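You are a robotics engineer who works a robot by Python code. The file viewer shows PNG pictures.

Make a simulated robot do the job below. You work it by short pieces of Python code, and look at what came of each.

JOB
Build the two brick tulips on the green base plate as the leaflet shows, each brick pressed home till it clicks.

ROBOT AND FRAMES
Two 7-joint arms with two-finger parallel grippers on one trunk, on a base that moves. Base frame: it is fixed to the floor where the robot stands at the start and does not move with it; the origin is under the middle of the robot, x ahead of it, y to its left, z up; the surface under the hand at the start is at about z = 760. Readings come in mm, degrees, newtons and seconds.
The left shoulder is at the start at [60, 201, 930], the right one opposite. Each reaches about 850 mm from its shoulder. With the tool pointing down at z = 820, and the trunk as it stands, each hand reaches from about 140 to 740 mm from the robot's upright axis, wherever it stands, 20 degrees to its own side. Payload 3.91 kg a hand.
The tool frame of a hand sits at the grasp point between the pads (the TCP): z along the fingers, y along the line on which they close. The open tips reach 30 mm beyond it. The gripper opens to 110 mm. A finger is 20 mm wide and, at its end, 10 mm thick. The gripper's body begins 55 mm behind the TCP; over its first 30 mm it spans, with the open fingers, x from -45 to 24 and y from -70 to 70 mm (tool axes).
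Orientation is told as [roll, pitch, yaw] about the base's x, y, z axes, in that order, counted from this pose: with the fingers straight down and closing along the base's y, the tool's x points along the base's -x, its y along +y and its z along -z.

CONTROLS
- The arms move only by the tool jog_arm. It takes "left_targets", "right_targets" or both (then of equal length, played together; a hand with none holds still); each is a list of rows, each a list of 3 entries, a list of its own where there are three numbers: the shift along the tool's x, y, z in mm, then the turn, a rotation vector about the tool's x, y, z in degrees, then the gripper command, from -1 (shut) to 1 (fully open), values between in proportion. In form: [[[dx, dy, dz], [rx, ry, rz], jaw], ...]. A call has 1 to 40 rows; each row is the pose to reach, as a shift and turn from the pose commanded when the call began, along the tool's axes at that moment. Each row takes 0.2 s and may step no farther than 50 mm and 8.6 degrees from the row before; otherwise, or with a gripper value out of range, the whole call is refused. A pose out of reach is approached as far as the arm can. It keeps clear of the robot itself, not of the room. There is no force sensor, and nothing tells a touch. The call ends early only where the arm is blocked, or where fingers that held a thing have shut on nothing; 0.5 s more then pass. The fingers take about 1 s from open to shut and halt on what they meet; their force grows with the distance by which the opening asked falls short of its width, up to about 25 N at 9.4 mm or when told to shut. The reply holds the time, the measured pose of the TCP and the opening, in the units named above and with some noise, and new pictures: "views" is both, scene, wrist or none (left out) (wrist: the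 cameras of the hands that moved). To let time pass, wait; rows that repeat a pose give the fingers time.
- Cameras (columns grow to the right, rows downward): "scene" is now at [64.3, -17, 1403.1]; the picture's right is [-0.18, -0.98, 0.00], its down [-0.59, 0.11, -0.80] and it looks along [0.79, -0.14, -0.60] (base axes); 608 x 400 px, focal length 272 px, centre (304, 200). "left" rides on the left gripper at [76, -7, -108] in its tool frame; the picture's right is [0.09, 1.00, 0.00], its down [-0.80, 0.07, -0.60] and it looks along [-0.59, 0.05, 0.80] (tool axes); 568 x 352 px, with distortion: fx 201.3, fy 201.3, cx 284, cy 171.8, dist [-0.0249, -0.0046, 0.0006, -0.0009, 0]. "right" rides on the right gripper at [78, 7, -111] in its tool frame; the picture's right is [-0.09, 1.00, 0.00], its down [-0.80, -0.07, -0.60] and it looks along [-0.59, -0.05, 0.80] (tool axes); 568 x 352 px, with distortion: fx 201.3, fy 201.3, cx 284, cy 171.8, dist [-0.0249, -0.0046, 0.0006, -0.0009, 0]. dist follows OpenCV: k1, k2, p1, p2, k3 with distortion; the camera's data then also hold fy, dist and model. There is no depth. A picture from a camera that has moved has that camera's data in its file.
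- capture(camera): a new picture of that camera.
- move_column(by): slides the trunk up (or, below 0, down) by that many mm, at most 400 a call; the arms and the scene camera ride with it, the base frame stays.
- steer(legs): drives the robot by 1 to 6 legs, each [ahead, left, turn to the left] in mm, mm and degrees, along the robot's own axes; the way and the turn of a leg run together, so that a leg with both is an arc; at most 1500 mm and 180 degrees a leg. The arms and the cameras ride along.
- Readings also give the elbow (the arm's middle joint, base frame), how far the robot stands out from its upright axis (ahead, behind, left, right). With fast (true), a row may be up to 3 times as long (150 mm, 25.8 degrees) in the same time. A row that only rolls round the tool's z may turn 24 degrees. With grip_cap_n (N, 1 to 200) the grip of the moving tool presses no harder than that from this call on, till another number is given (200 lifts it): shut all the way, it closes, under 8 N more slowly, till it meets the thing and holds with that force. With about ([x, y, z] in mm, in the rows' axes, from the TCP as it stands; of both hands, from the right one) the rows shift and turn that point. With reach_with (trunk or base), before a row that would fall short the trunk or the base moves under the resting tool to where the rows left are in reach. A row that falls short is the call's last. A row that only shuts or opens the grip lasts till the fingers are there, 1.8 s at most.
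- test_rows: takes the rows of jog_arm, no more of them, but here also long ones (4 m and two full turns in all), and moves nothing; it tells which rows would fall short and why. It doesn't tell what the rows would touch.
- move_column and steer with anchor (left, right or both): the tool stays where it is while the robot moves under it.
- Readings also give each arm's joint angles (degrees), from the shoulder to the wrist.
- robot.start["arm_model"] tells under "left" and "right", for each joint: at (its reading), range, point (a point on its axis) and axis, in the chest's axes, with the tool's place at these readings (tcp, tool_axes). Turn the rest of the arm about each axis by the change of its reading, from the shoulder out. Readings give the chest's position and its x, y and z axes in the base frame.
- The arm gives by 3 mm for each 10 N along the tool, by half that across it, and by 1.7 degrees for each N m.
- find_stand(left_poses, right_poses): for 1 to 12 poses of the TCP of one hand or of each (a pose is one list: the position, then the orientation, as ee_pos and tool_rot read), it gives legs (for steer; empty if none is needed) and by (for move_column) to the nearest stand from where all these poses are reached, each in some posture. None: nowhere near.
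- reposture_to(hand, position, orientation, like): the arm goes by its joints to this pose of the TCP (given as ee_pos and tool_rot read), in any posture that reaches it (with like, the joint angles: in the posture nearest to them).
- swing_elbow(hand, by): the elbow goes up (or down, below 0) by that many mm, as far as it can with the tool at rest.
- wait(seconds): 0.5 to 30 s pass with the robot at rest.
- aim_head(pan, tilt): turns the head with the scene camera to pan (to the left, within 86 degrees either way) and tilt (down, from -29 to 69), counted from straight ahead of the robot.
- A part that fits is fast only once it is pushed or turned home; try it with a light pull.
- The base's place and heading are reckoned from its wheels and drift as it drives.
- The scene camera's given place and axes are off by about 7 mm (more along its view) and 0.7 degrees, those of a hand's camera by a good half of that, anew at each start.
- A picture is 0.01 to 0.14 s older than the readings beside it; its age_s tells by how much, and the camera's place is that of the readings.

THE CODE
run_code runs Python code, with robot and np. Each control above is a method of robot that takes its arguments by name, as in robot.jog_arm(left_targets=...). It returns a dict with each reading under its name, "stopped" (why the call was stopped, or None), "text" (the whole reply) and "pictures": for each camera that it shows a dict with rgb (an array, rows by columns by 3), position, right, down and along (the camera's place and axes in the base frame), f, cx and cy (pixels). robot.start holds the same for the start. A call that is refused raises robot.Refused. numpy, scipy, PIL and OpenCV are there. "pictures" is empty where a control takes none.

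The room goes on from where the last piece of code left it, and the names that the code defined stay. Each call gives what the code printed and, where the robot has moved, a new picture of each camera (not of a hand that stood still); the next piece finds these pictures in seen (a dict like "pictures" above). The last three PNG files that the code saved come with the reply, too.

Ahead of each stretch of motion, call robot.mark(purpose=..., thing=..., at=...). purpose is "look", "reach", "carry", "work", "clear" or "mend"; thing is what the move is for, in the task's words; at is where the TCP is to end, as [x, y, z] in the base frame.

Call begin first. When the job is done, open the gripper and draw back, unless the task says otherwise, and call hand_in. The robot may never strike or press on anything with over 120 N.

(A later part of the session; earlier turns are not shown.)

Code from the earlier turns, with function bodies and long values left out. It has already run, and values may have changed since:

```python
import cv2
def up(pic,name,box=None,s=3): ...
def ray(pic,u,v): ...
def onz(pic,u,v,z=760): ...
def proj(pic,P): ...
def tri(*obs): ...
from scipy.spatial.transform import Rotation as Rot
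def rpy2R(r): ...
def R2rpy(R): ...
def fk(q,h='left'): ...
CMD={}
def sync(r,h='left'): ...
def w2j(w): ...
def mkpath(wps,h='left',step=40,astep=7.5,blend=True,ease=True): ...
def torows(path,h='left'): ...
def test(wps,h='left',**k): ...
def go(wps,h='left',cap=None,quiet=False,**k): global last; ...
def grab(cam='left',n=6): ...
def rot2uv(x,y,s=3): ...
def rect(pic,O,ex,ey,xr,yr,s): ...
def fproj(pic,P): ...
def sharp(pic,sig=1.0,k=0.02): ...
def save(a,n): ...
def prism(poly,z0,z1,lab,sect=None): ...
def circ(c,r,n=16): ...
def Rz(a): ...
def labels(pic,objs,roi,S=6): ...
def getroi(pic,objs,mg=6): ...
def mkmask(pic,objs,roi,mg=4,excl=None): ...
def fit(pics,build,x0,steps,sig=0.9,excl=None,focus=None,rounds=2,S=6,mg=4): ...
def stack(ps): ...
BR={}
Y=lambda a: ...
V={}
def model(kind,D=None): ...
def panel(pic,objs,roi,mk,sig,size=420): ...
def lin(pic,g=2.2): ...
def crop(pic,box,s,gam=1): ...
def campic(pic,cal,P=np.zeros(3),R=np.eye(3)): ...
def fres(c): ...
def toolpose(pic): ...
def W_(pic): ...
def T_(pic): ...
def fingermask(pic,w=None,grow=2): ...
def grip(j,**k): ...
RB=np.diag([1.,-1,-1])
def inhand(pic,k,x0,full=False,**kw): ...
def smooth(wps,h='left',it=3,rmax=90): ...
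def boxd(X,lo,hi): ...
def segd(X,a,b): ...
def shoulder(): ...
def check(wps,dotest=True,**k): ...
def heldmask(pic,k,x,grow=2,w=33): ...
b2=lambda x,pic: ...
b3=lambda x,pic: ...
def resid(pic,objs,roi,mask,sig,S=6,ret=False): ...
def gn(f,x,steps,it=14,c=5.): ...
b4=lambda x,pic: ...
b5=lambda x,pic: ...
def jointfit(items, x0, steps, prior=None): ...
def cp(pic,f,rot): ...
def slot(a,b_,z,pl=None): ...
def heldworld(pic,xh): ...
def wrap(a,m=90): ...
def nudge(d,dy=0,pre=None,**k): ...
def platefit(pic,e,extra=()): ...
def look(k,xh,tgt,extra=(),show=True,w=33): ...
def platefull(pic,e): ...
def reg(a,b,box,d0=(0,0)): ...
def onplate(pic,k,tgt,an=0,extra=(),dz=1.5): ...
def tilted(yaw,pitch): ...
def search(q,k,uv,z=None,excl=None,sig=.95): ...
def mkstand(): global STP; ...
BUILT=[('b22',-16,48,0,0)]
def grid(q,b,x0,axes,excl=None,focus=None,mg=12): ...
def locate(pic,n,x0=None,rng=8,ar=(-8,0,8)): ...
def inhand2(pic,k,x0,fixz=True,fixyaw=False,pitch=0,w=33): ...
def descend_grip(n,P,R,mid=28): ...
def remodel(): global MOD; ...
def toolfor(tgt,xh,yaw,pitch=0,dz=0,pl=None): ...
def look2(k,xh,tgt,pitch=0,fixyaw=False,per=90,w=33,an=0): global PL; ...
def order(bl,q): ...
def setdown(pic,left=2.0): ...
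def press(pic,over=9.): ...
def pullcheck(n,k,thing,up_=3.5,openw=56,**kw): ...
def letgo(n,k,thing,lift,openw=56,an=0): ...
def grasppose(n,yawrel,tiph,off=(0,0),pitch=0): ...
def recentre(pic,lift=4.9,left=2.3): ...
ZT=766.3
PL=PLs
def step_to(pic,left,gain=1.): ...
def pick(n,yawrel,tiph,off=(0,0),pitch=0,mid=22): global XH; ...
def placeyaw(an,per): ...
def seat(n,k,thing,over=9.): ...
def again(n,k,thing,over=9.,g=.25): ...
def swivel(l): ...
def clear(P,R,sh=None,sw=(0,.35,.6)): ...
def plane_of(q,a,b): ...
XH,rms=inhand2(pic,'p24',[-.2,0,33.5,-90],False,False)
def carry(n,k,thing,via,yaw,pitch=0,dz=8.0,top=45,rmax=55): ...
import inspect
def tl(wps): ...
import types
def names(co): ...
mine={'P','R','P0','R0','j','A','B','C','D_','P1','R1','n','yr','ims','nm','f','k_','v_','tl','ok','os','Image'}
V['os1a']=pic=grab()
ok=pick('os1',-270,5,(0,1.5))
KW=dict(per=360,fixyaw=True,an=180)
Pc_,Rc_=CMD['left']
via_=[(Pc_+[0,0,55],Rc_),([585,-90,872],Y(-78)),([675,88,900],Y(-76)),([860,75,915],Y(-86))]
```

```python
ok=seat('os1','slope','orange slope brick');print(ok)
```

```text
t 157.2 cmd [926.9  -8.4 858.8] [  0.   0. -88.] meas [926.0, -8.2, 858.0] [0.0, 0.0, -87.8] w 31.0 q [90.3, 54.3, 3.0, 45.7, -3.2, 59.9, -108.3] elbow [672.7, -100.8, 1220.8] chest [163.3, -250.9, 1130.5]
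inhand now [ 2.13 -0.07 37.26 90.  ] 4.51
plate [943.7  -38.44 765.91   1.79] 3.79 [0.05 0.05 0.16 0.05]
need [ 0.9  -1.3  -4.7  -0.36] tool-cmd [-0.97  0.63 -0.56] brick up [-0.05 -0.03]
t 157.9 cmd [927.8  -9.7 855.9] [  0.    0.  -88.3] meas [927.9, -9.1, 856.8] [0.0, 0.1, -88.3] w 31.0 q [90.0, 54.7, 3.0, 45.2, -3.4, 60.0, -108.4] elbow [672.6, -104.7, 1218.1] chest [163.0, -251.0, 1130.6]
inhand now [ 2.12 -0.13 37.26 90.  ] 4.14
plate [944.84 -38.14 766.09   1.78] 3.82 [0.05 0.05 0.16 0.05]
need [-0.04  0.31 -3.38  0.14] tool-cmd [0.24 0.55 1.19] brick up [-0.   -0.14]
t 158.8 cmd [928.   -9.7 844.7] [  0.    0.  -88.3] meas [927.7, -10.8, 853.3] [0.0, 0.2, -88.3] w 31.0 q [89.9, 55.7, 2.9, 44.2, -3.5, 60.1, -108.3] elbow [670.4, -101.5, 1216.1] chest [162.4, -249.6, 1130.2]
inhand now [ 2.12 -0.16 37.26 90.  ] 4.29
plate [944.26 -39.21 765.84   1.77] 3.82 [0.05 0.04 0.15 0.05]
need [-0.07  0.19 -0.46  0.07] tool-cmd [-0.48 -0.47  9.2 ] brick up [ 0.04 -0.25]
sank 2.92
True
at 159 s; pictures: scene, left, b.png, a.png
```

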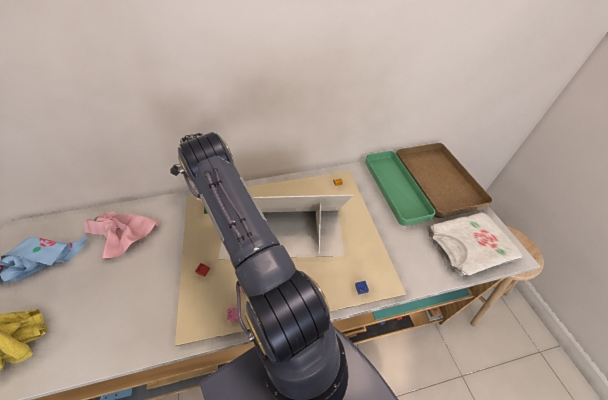

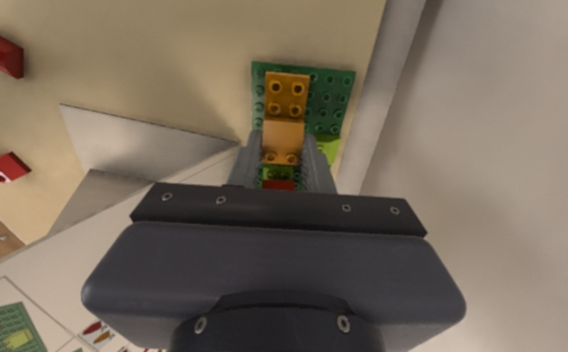

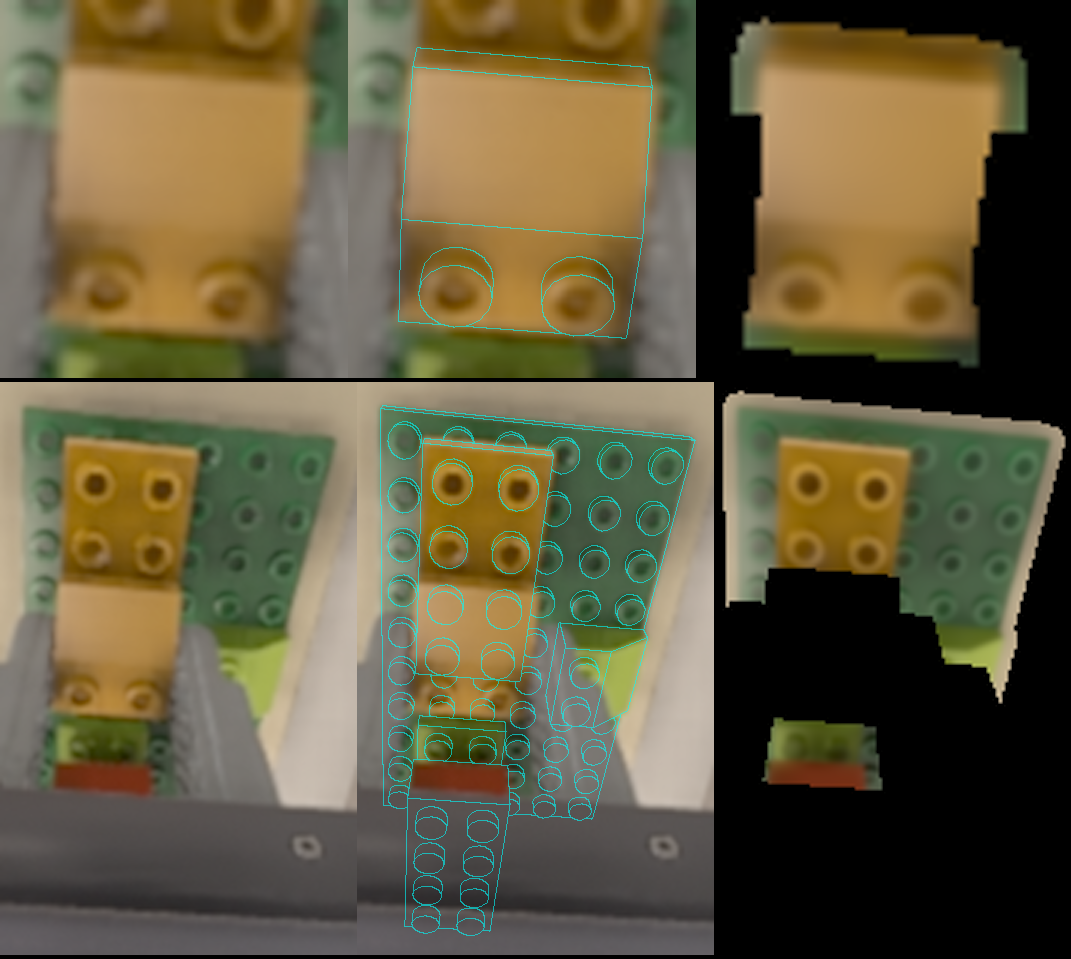

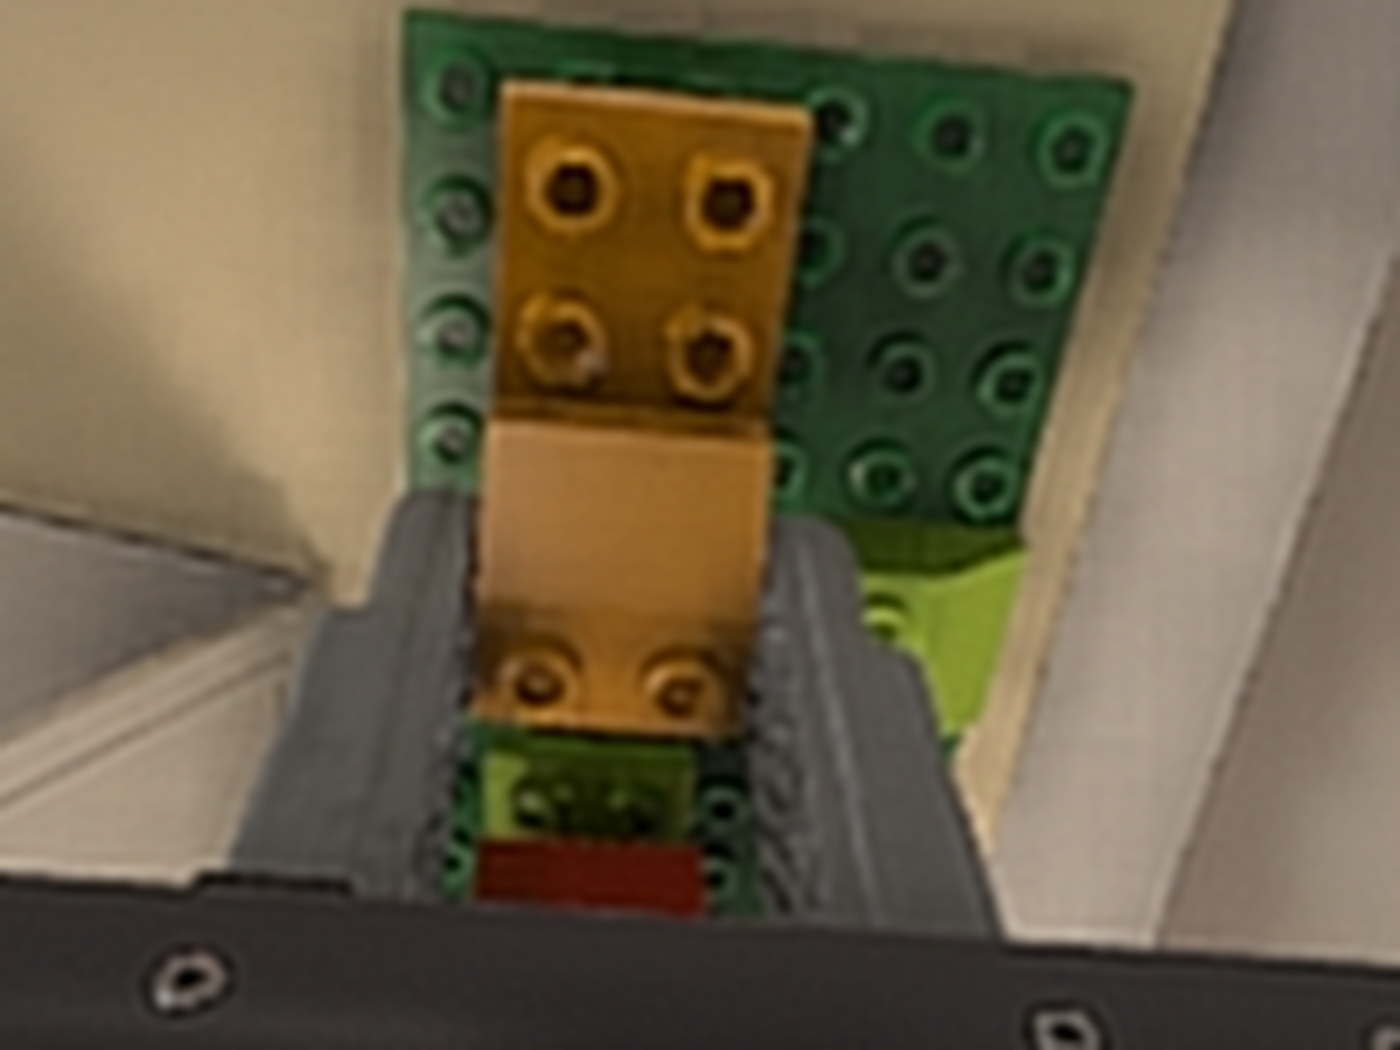

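```python
ok=pullcheck('os1','slope','orange slope brick',openw=54,**KW);print(ok)
```

```text
t 159.7 cmd [927.8  -9.7 857.9] [  0.    0.  -88.3] meas [928.1, -10.2, 856.0] [-0.1, 0.1, -88.3] w 31.0 q [90.0, 54.9, 3.0, 44.9, -3.4, 60.2, -108.4] elbow [671.6, -102.7, 1217.3] chest [164.2, -250.7, 1129.8]
inhand now [ 2.11 -0.15 37.26 90.  ] 4.26
plate [945.03 -39.18 768.08   1.67] 3.92 [0.05 0.05 0.15 0.05]
need [-0.06  0.2  -0.68  0.02] tool-cmd [ 0.58 -0.36 -1.5 ] brick up [ 0.1  -0.16]
change on pull [ 0.01  0.01 -0.22 -0.05] plate lifted 1.78
t 160.3 cmd [927.8  -9.7 855.6] [  0.    0.  -88.3] meas [928.9, -10.2, 854.1] [-0.1, 0.1, -88.3] w 31.0 q [89.9, 55.1, 3.0, 44.9, -3.4, 60.0, -108.3] elbow [673.7, -106.2, 1218.1] chest [164.3, -250.7, 1129.9]
t 161.1 cmd [927.8  -9.7 855.6] [  0.    0.  -88.3] meas [928.0, -10.2, 855.6] [-0.1, 0.1, -88.3] w 54.2 q [89.9, 55.0, 2.9, 45.0, -3.4, 60.0, -108.3] elbow [673.7, -106.2, 1218.1] chest [164.1, -250.7, 1130.0]
released; plate [944.07 -38.86 767.44   1.56] 4.07
True
at 161 s; pictures: scene, left, b.png, a.png
```

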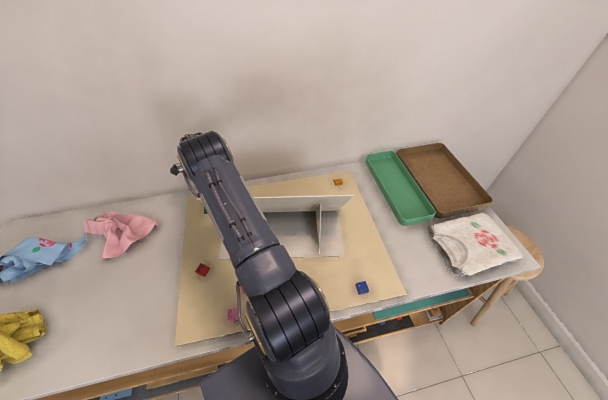

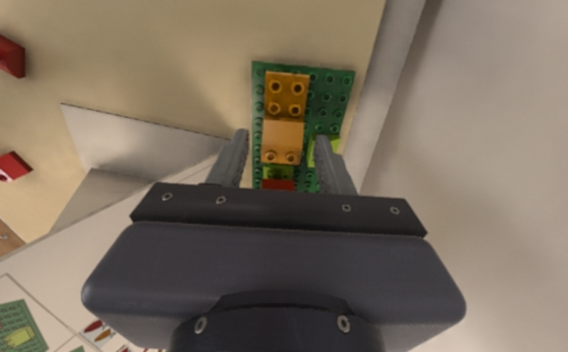

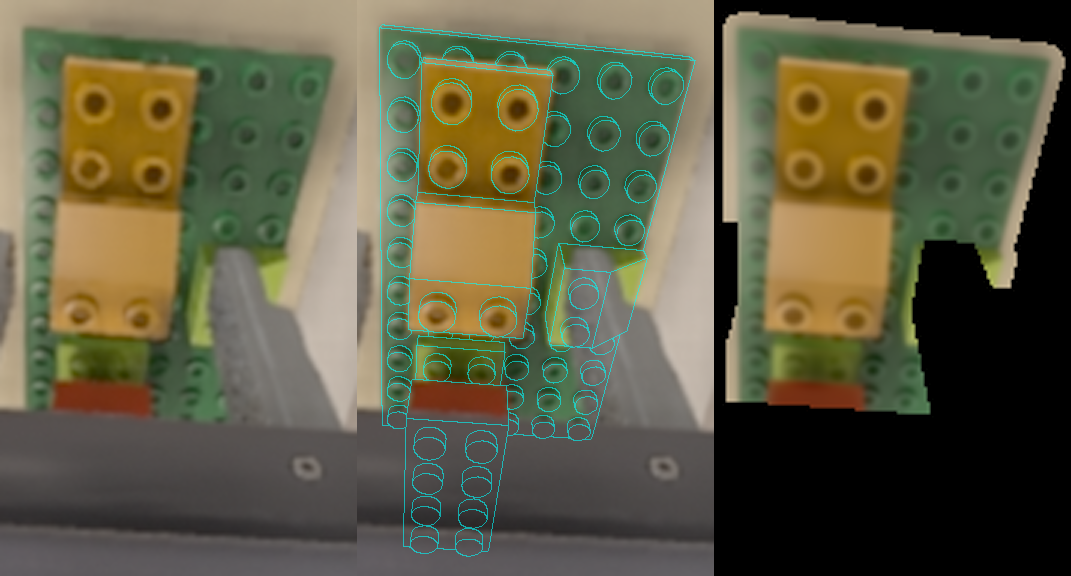

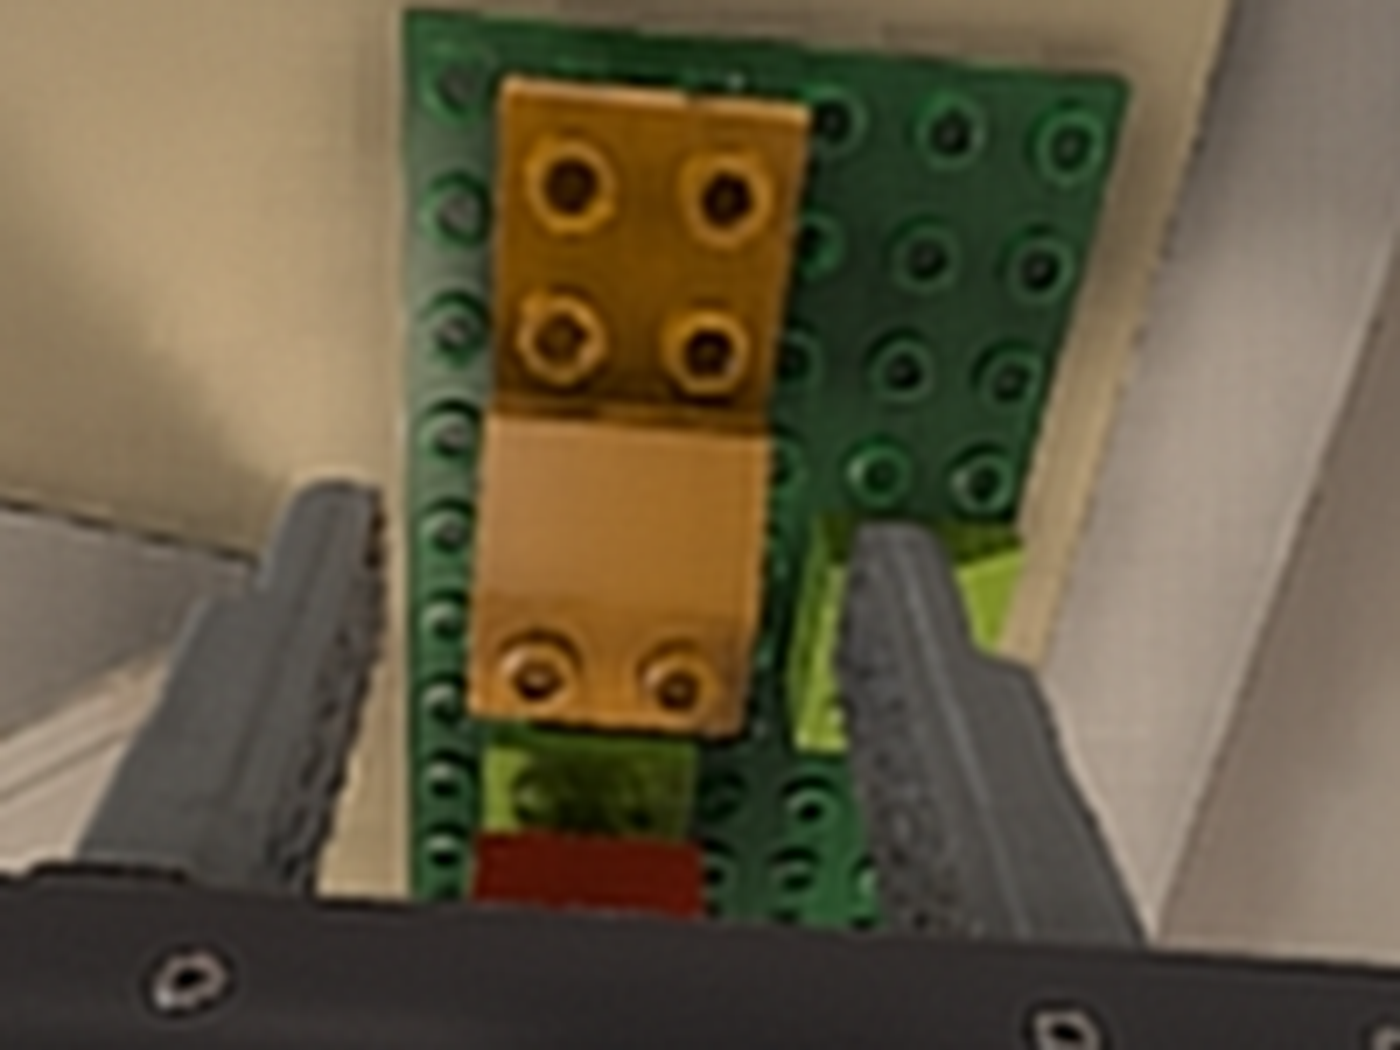

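```python
Pg_,Rg_=grasppose('rs2',-90,5,(0,1.5));Pc_,Rc_=CMD['left']
wp_=smooth([(Pc_+[0,0,62],Rc_),([860,85,920],Y(-68),w2j(62)),([665,90,895],Y(-20)),(Pg_+[5,30,62],Y(15)),(Pg_+[0,0,35],Rg_)],rmax=60)
robot.mark(purpose='reach',thing='red slope brick',at=Pg_.round().tolist())
assert check(wp_,step=45)
go(wp_,step=45)
V['rs2a']=pic=grab();locate(pic,'rs2',rng=8,ar=(-6,0,6))
```

```text
rows 17 min clearance hand/arm/wall [48. 78. 59.] at [ 0 12  0] reach 252.0 598.0
every row is in reach
t 165.1 cmd [ 578.7 -110.1  839.3] [ 0.   0.  19.4] meas [578.2, -111.4, 838.3] [0.0, -0.1, 19.6] w 61.2 q [106.4, 28.7, 11.2, 134.6, 43.8, -4.0, -54.7] elbow [584.6, -89.5, 1355.8] chest [161.8, -251.0, 1129.9]
rs2 [ 584.52 -107.57  109.9 ] rms 3.0 free z [ 585.24 -107.15  764.4   109.86] tool-cmd [-0.75 -1.13 -1.1 ]
at 165 s; pictures: scene, left, b.png
```

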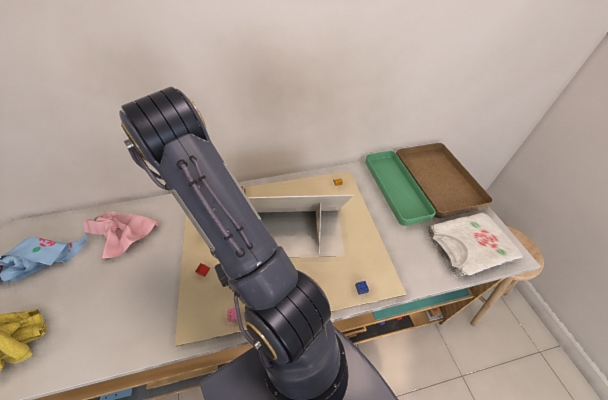

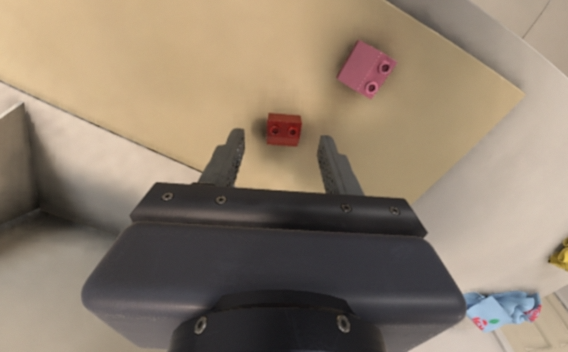

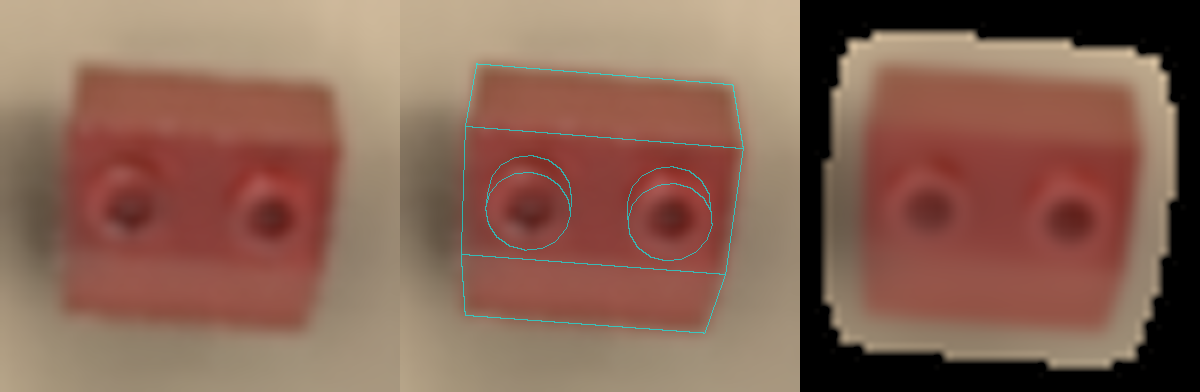

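```python
ok=pick('rs2',-90,5,(0,1.5));print(ok)
TG=(-16,-64,63.6);KW=dict(per=360,fixyaw=True,an=180)
yw_=wrap(placeyaw(180,360),360);print(yw_)
if ok:
    Pc_,Rc_=CMD['left']
    via_=[(Pc_+[0,0,60],Rc_),([650,130,900],Y(35)),([850,125,935],Y(60)),([925,20,935],Y(85))]
    carry('rs2','slope','red slope brick',via_,yw_,top=45,rmax=60)
```

```text
rows 1 min clearance hand/arm/wall [ 66.  75. 410.] at [0 0 0] reach 273.0 273.0
t 165.9 cmd [ 583.5 -107.5  804.3] [ 0.   0.  19.9] meas [582.8, -108.6, 804.2] [0.1, 0.1, 20.1] w 61.2 q [109.4, 36.9, 15.1, 131.0, 41.2, -9.2, -53.3] elbow [596.8, -61.5, 1316.5] chest [161.9, -250.7, 1130.0]
t 166.9 cmd [ 583.5 -107.5  804.3] [ 0.   0.  19.9] meas [582.8, -108.8, 804.0] [0.2, 0.2, 20.1] w 30.9 q [109.0, 36.8, 14.8, 130.9, 41.4, -9.1, -53.3] elbow [594.7, -61.6, 1319.9] chest [161.8, -250.9, 1129.9]
expected [ -1.5   -0.    37.89 -90.  ]
free z (array([ -2.1449177 ,   0.1286875 ,  39.66323177, -90.        ]), np.float64(2.67)) before closing (array([ -2.84680023,   0.7864215 ,  41.99521931, -90.22666753]), np.float64(3.33))
XH [ -1.34   0.07  37.89 -90.  ] 2.75
True
91.55890024694008
rows 21 min clearance hand/arm/wall [51. 84. 60.] at [10  0 15] reach 265.0 599.0
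every row is in reach
t 171.4 cmd [ 929.9 -104.6  881.8] [ 0.   0.  91.6] meas [931.4, -105.7, 882.1] [-0.2, 0.2, 91.2] w 30.6 q [63.1, 51.8, -37.2, 56.2, 30.7, 59.8, 64.3] elbow [689.2, -227.1, 1246.0] chest [163.4, -251.4, 1129.1]
inhand now [ -0.89   0.18  37.89 -90.  ] 3.84
plate [944.24 -37.12 764.72   1.7 ] 4.57 [0.11 0.12 0.32 0.1 ]
need [ -1.22   2.88 -10.07   0.44] tool-cmd [ 1.41 -1.01  0.49] brick up [-0.19  0.26]
at 171 s; pictures: scene, left, c.png, b.png, a.png
```

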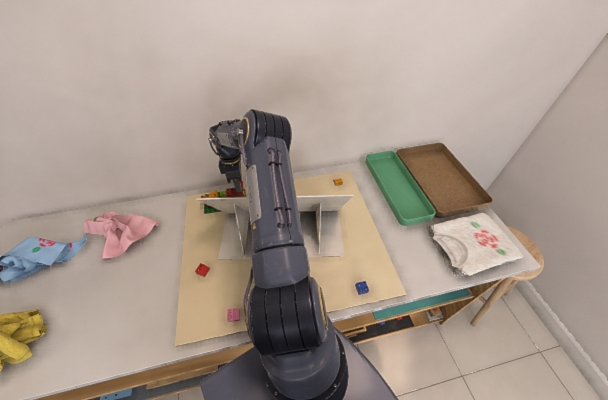

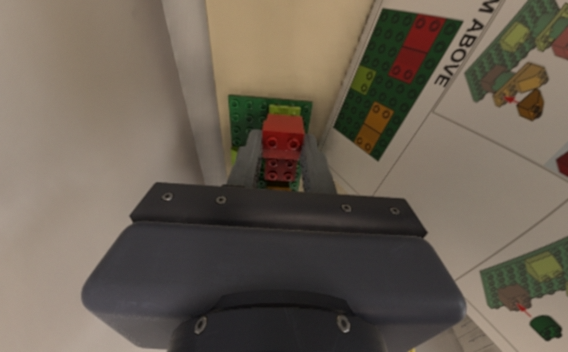

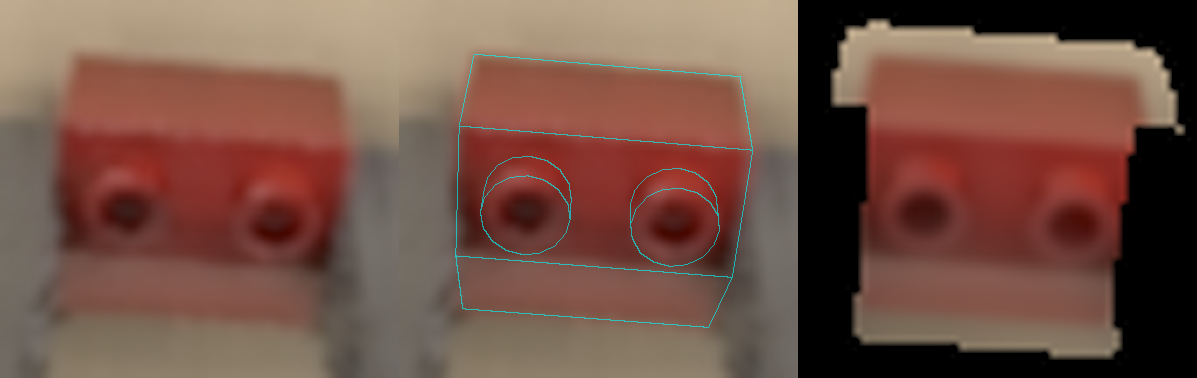

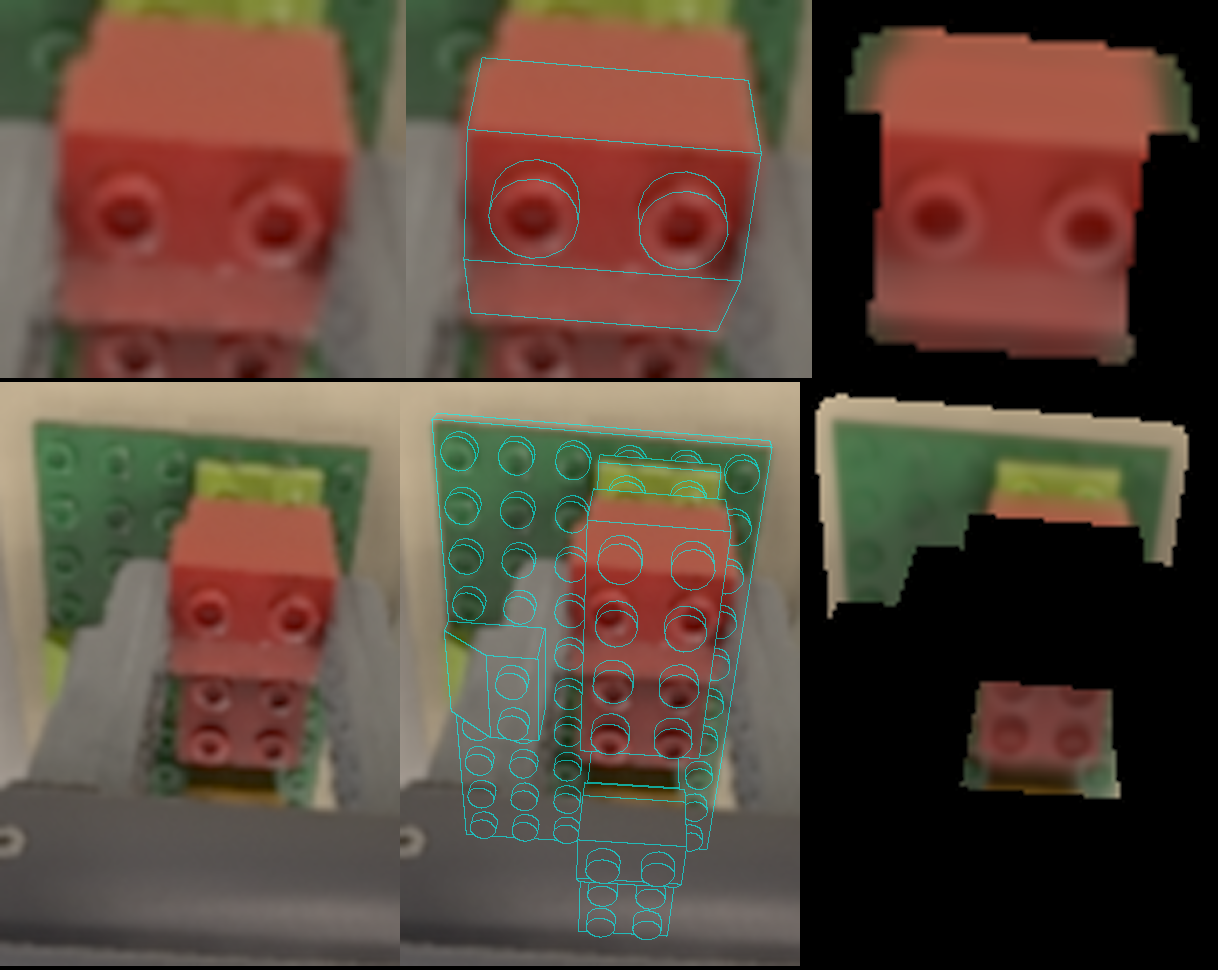

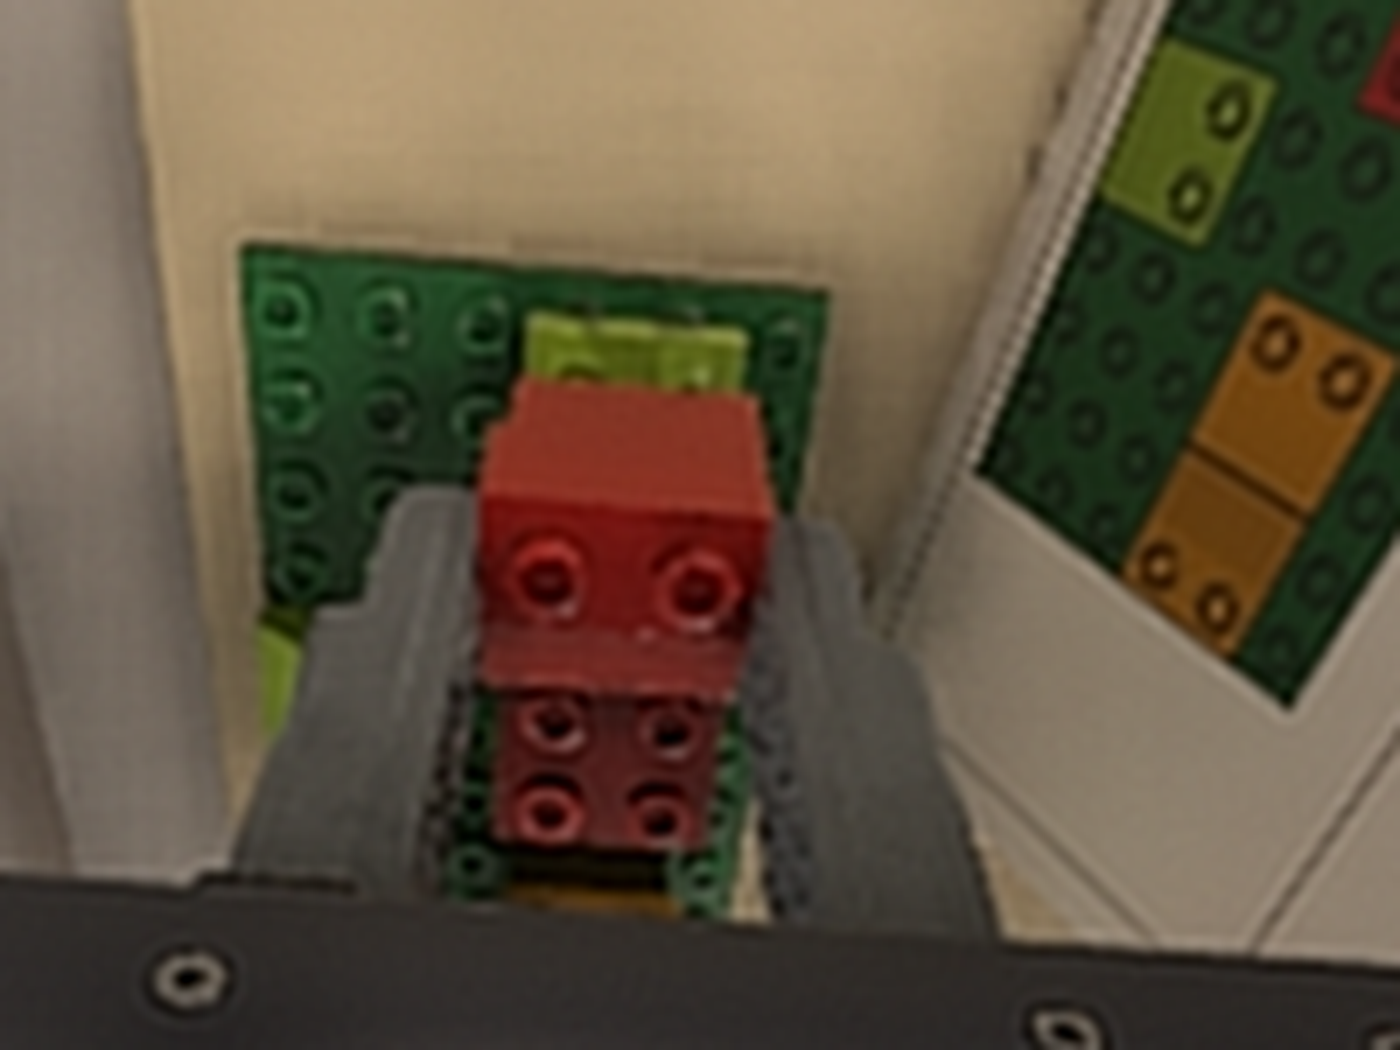

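```python
def platemulti(pic,e,offs=((0,0,0),(0,2.5,0),(0,-2.5,0),(0,5,0))):
    global PL
    P00=PL.copy();res=[]
    for o in offs:
        PL=P00+np.r_[o,0];r=platefit(pic,e,order(BUILT,W_(pic)));res.append(r);print(o,r[0].round(2),round(r[1],2))
    b=min(res,key=lambda r:r[1])[0];PL=np.array([b[0],b[1],ZT,b[3]]);return b
pic=V['rs2h'];platemulti(pic,pic['excl'])
V['rs2h']=look2('slope',XH,TG,**KW)
```

```text
(0, 0, 0) [944.06 -35.8  766.53   1.63] 3.03
(0, 2.5, 0) [944.1  -35.96 766.81   1.6 ] 3.02
(0, -2.5, 0) [944.04 -35.69 766.39   1.63] 3.04
(0, 5, 0) [944.07 -35.79 766.52   1.59] 3.02
inhand now [ -0.92   0.12  37.89 -90.  ] 4.06
plate [944.05 -35.87 766.7    1.63] 3.19 [0.06 0.09 0.19 0.06]
need [-1.48  4.16 -8.09  0.37] tool-cmd [ 1.41 -1.01  0.49] brick up [-0.19  0.26]
at 171 s; pictures: b.png, a.png
```

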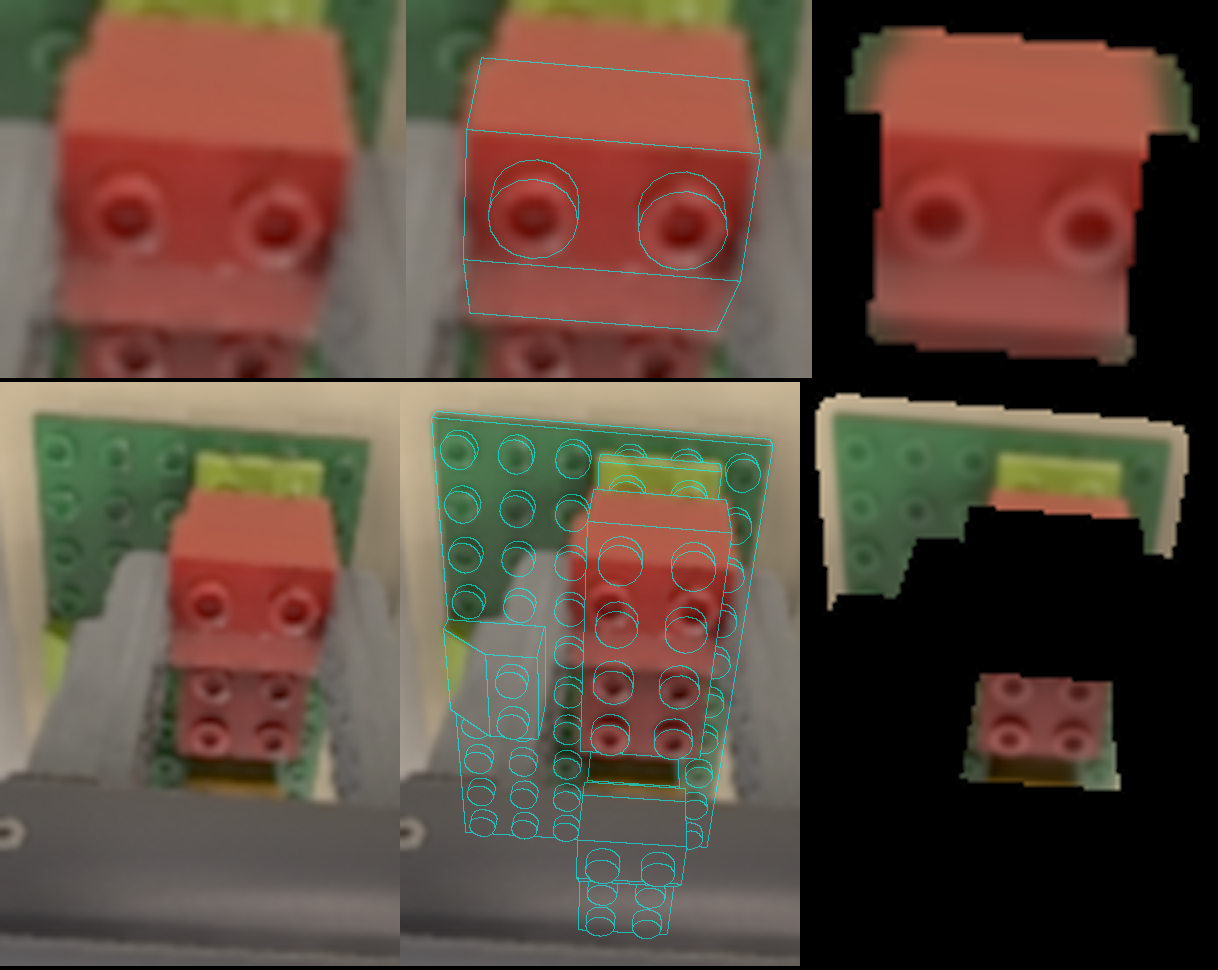

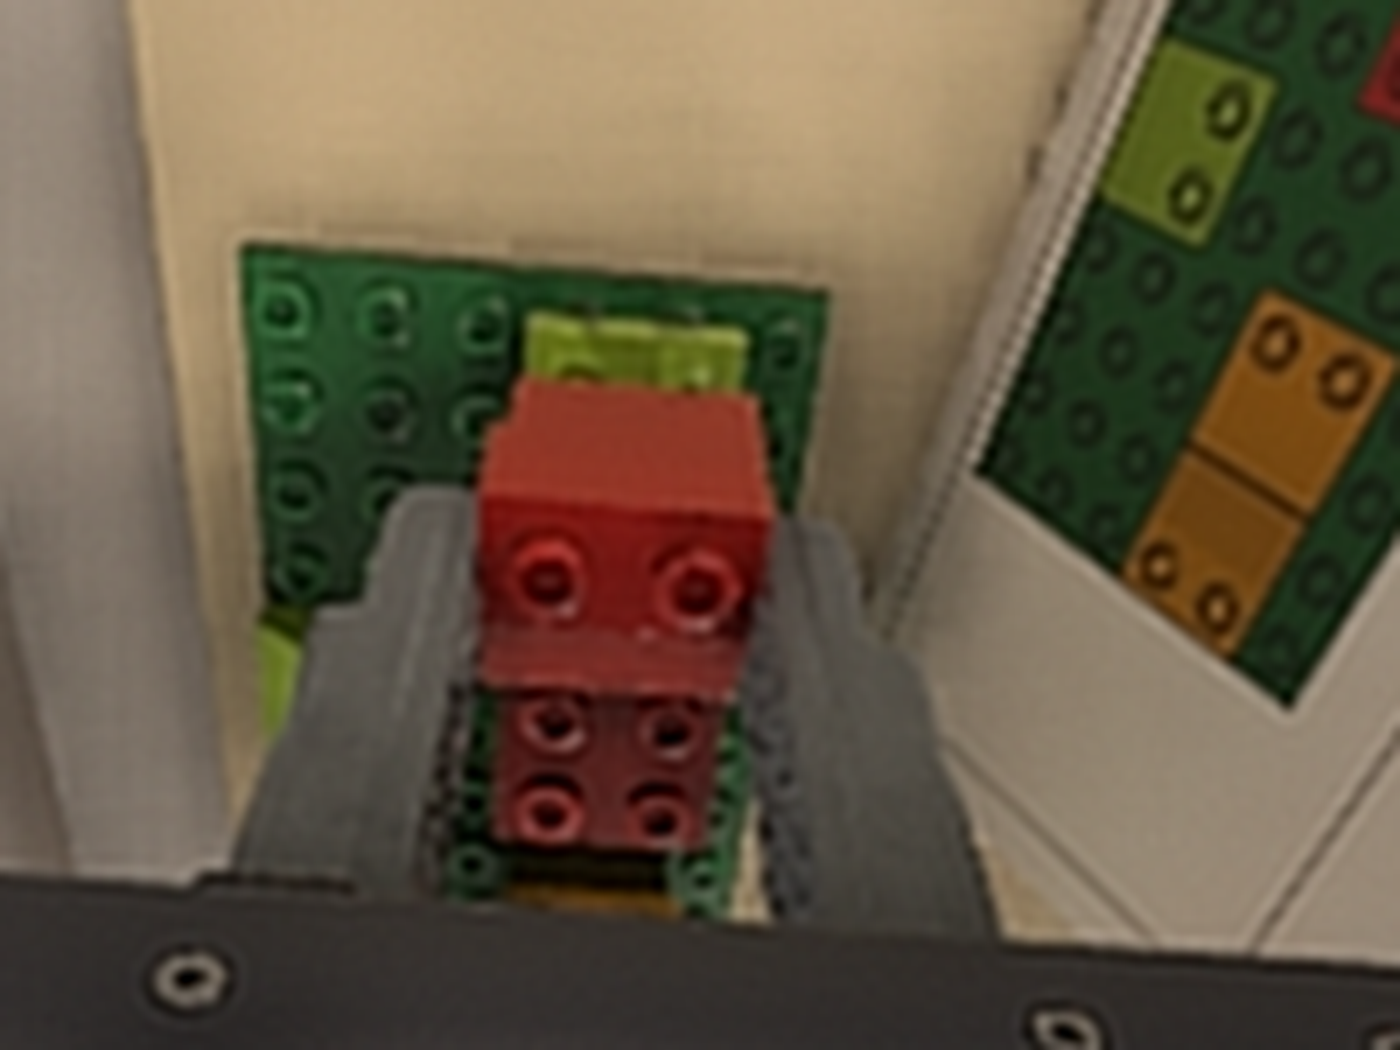

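```python
def holes(pic,xh,pitch=0):
    out=[];q=T_(pic);Rp=Rot.from_euler('y',pitch,degrees=True).as_matrix()
    g=cv2.resize(pic['rgb'].sum(2).astype(np.float32),None,fx=10,fy=10,interpolation=cv2.INTER_CUBIC)
    g=cv2.GaussianBlur(g,(0,0),10)-cv2.GaussianBlur(g,(0,0),22)
    for sx in(-8,8):
        X=np.array(xh[:3])+Rp@RB@Rz(xh[3])@[sx,8,19.2+4]
        u=np.ravel(fproj(q,X[None]))[:2];c=((u+.5)*10).astype(int);w=g[c[1]-20:c[1]+21,c[0]-20:c[0]+21];iy,ix=np.unravel_index(w.argmin(),w.shape)
        out.append(((ix-20)/10,(iy-20)/10))
    return np.round(out,2).tolist()
for k_ in('rs2c','rs2h'): print(k_,holes(V[k_],XH))
for k_ in('os1c','os1h','os1j'): print(k_,holes(V[k_],[2.12,-.05,37.26,90]))
save(np.hstack([cv2.resize(np.clip(V[k_]['rgb'][105:170,250:320],0,255).astype(np.uint8),None,fx=10,fy=10,interpolation=cv2.INTER_CUBIC) for k_ in('rs2c','rs2h')]),'a.png')
```

```text
rs2c [[-0.1, -1.2], [-0.6, 1.0]]
rs2h [[0.7, 1.2], [-0.1, 0.8]]
os1c [[0.2, 0.6], [0.8, 0.2]]
os1h [[-1.6, 0.8], [-1.1, 1.2]]
os1j [[-1.6, 0.8], [-1.3, 1.2]]
at 171 s; pictures: a.png
```

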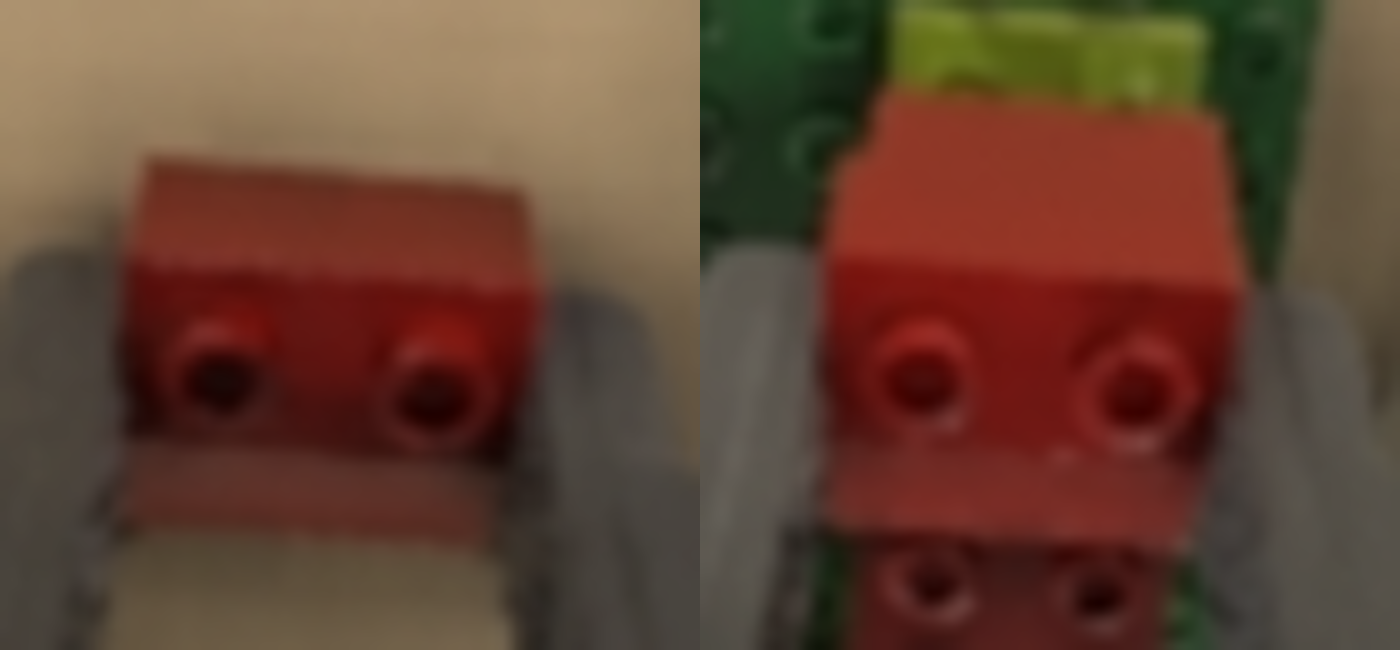

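```python
XH[0]=-1.25
ok=seat('rs2','slope','red slope brick');print(ok)
```

```text
t 172.1 cmd [ 929.  -100.9  878.9] [ 0.   0.  91.9] meas [929.8, -101.9, 879.2] [-0.1, 0.1, 91.9] w 30.6 q [63.6, 51.9, -37.1, 56.5, 30.9, 59.4, 64.1] elbow [688.2, -221.9, 1247.2] chest [163.4, -251.3, 1129.1]
inhand now [ -1.05   0.08  37.89 -90.  ] 4.59
plate [944.83 -36.69 766.29   1.72] 3.08 [0.06 0.08 0.18 0.06]
need [ 1.11 -0.4  -5.18 -0.12] tool-cmd [ 0.67 -1.01  0.07] brick up [-0.11  0.18]
t 172.7 cmd [ 930.1 -101.3  875.5] [ 0.   0.  91.8] meas [929.2, -101.4, 877.2] [-0.1, 0.1, 91.8] w 30.6 q [63.7, 52.3, -37.1, 56.0, 30.9, 59.5, 64.3] elbow [691.3, -225.7, 1240.8] chest [163.1, -251.4, 1129.2]
inhand now [ -1.2    0.1   37.89 -90.  ] 4.43
plate [943.37 -35.58 765.9    1.77] 3.05 [0.06 0.08 0.18 0.06]
need [ 0.22  0.21 -4.09  0.01] tool-cmd [-0.92 -0.15  1.96] brick up [-0.07  0.14]
t 173.7 cmd [ 930.3 -101.3  864.4] [ 0.   0.  91.8] meas [930.1, -101.8, 874.6] [0.0, 0.0, 91.8] w 30.8 q [63.9, 53.1, -37.0, 55.2, 31.0, 59.5, 64.6] elbow [694.3, -224.2, 1237.3] chest [161.4, -250.8, 1130.7]
inhand now [ -0.9    0.13  37.89 -90.  ] 3.98
plate [944.21 -35.79 766.05   1.82] 3.14 [0.06 0.08 0.17 0.06]
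need [ 0.18  0.43 -1.08  0.07] tool-cmd [-0.2  -0.68 10.23] brick up [-0.09  0.02]
sank 3.01
True
at 174 s; pictures: scene, left, b.png, a.png
```

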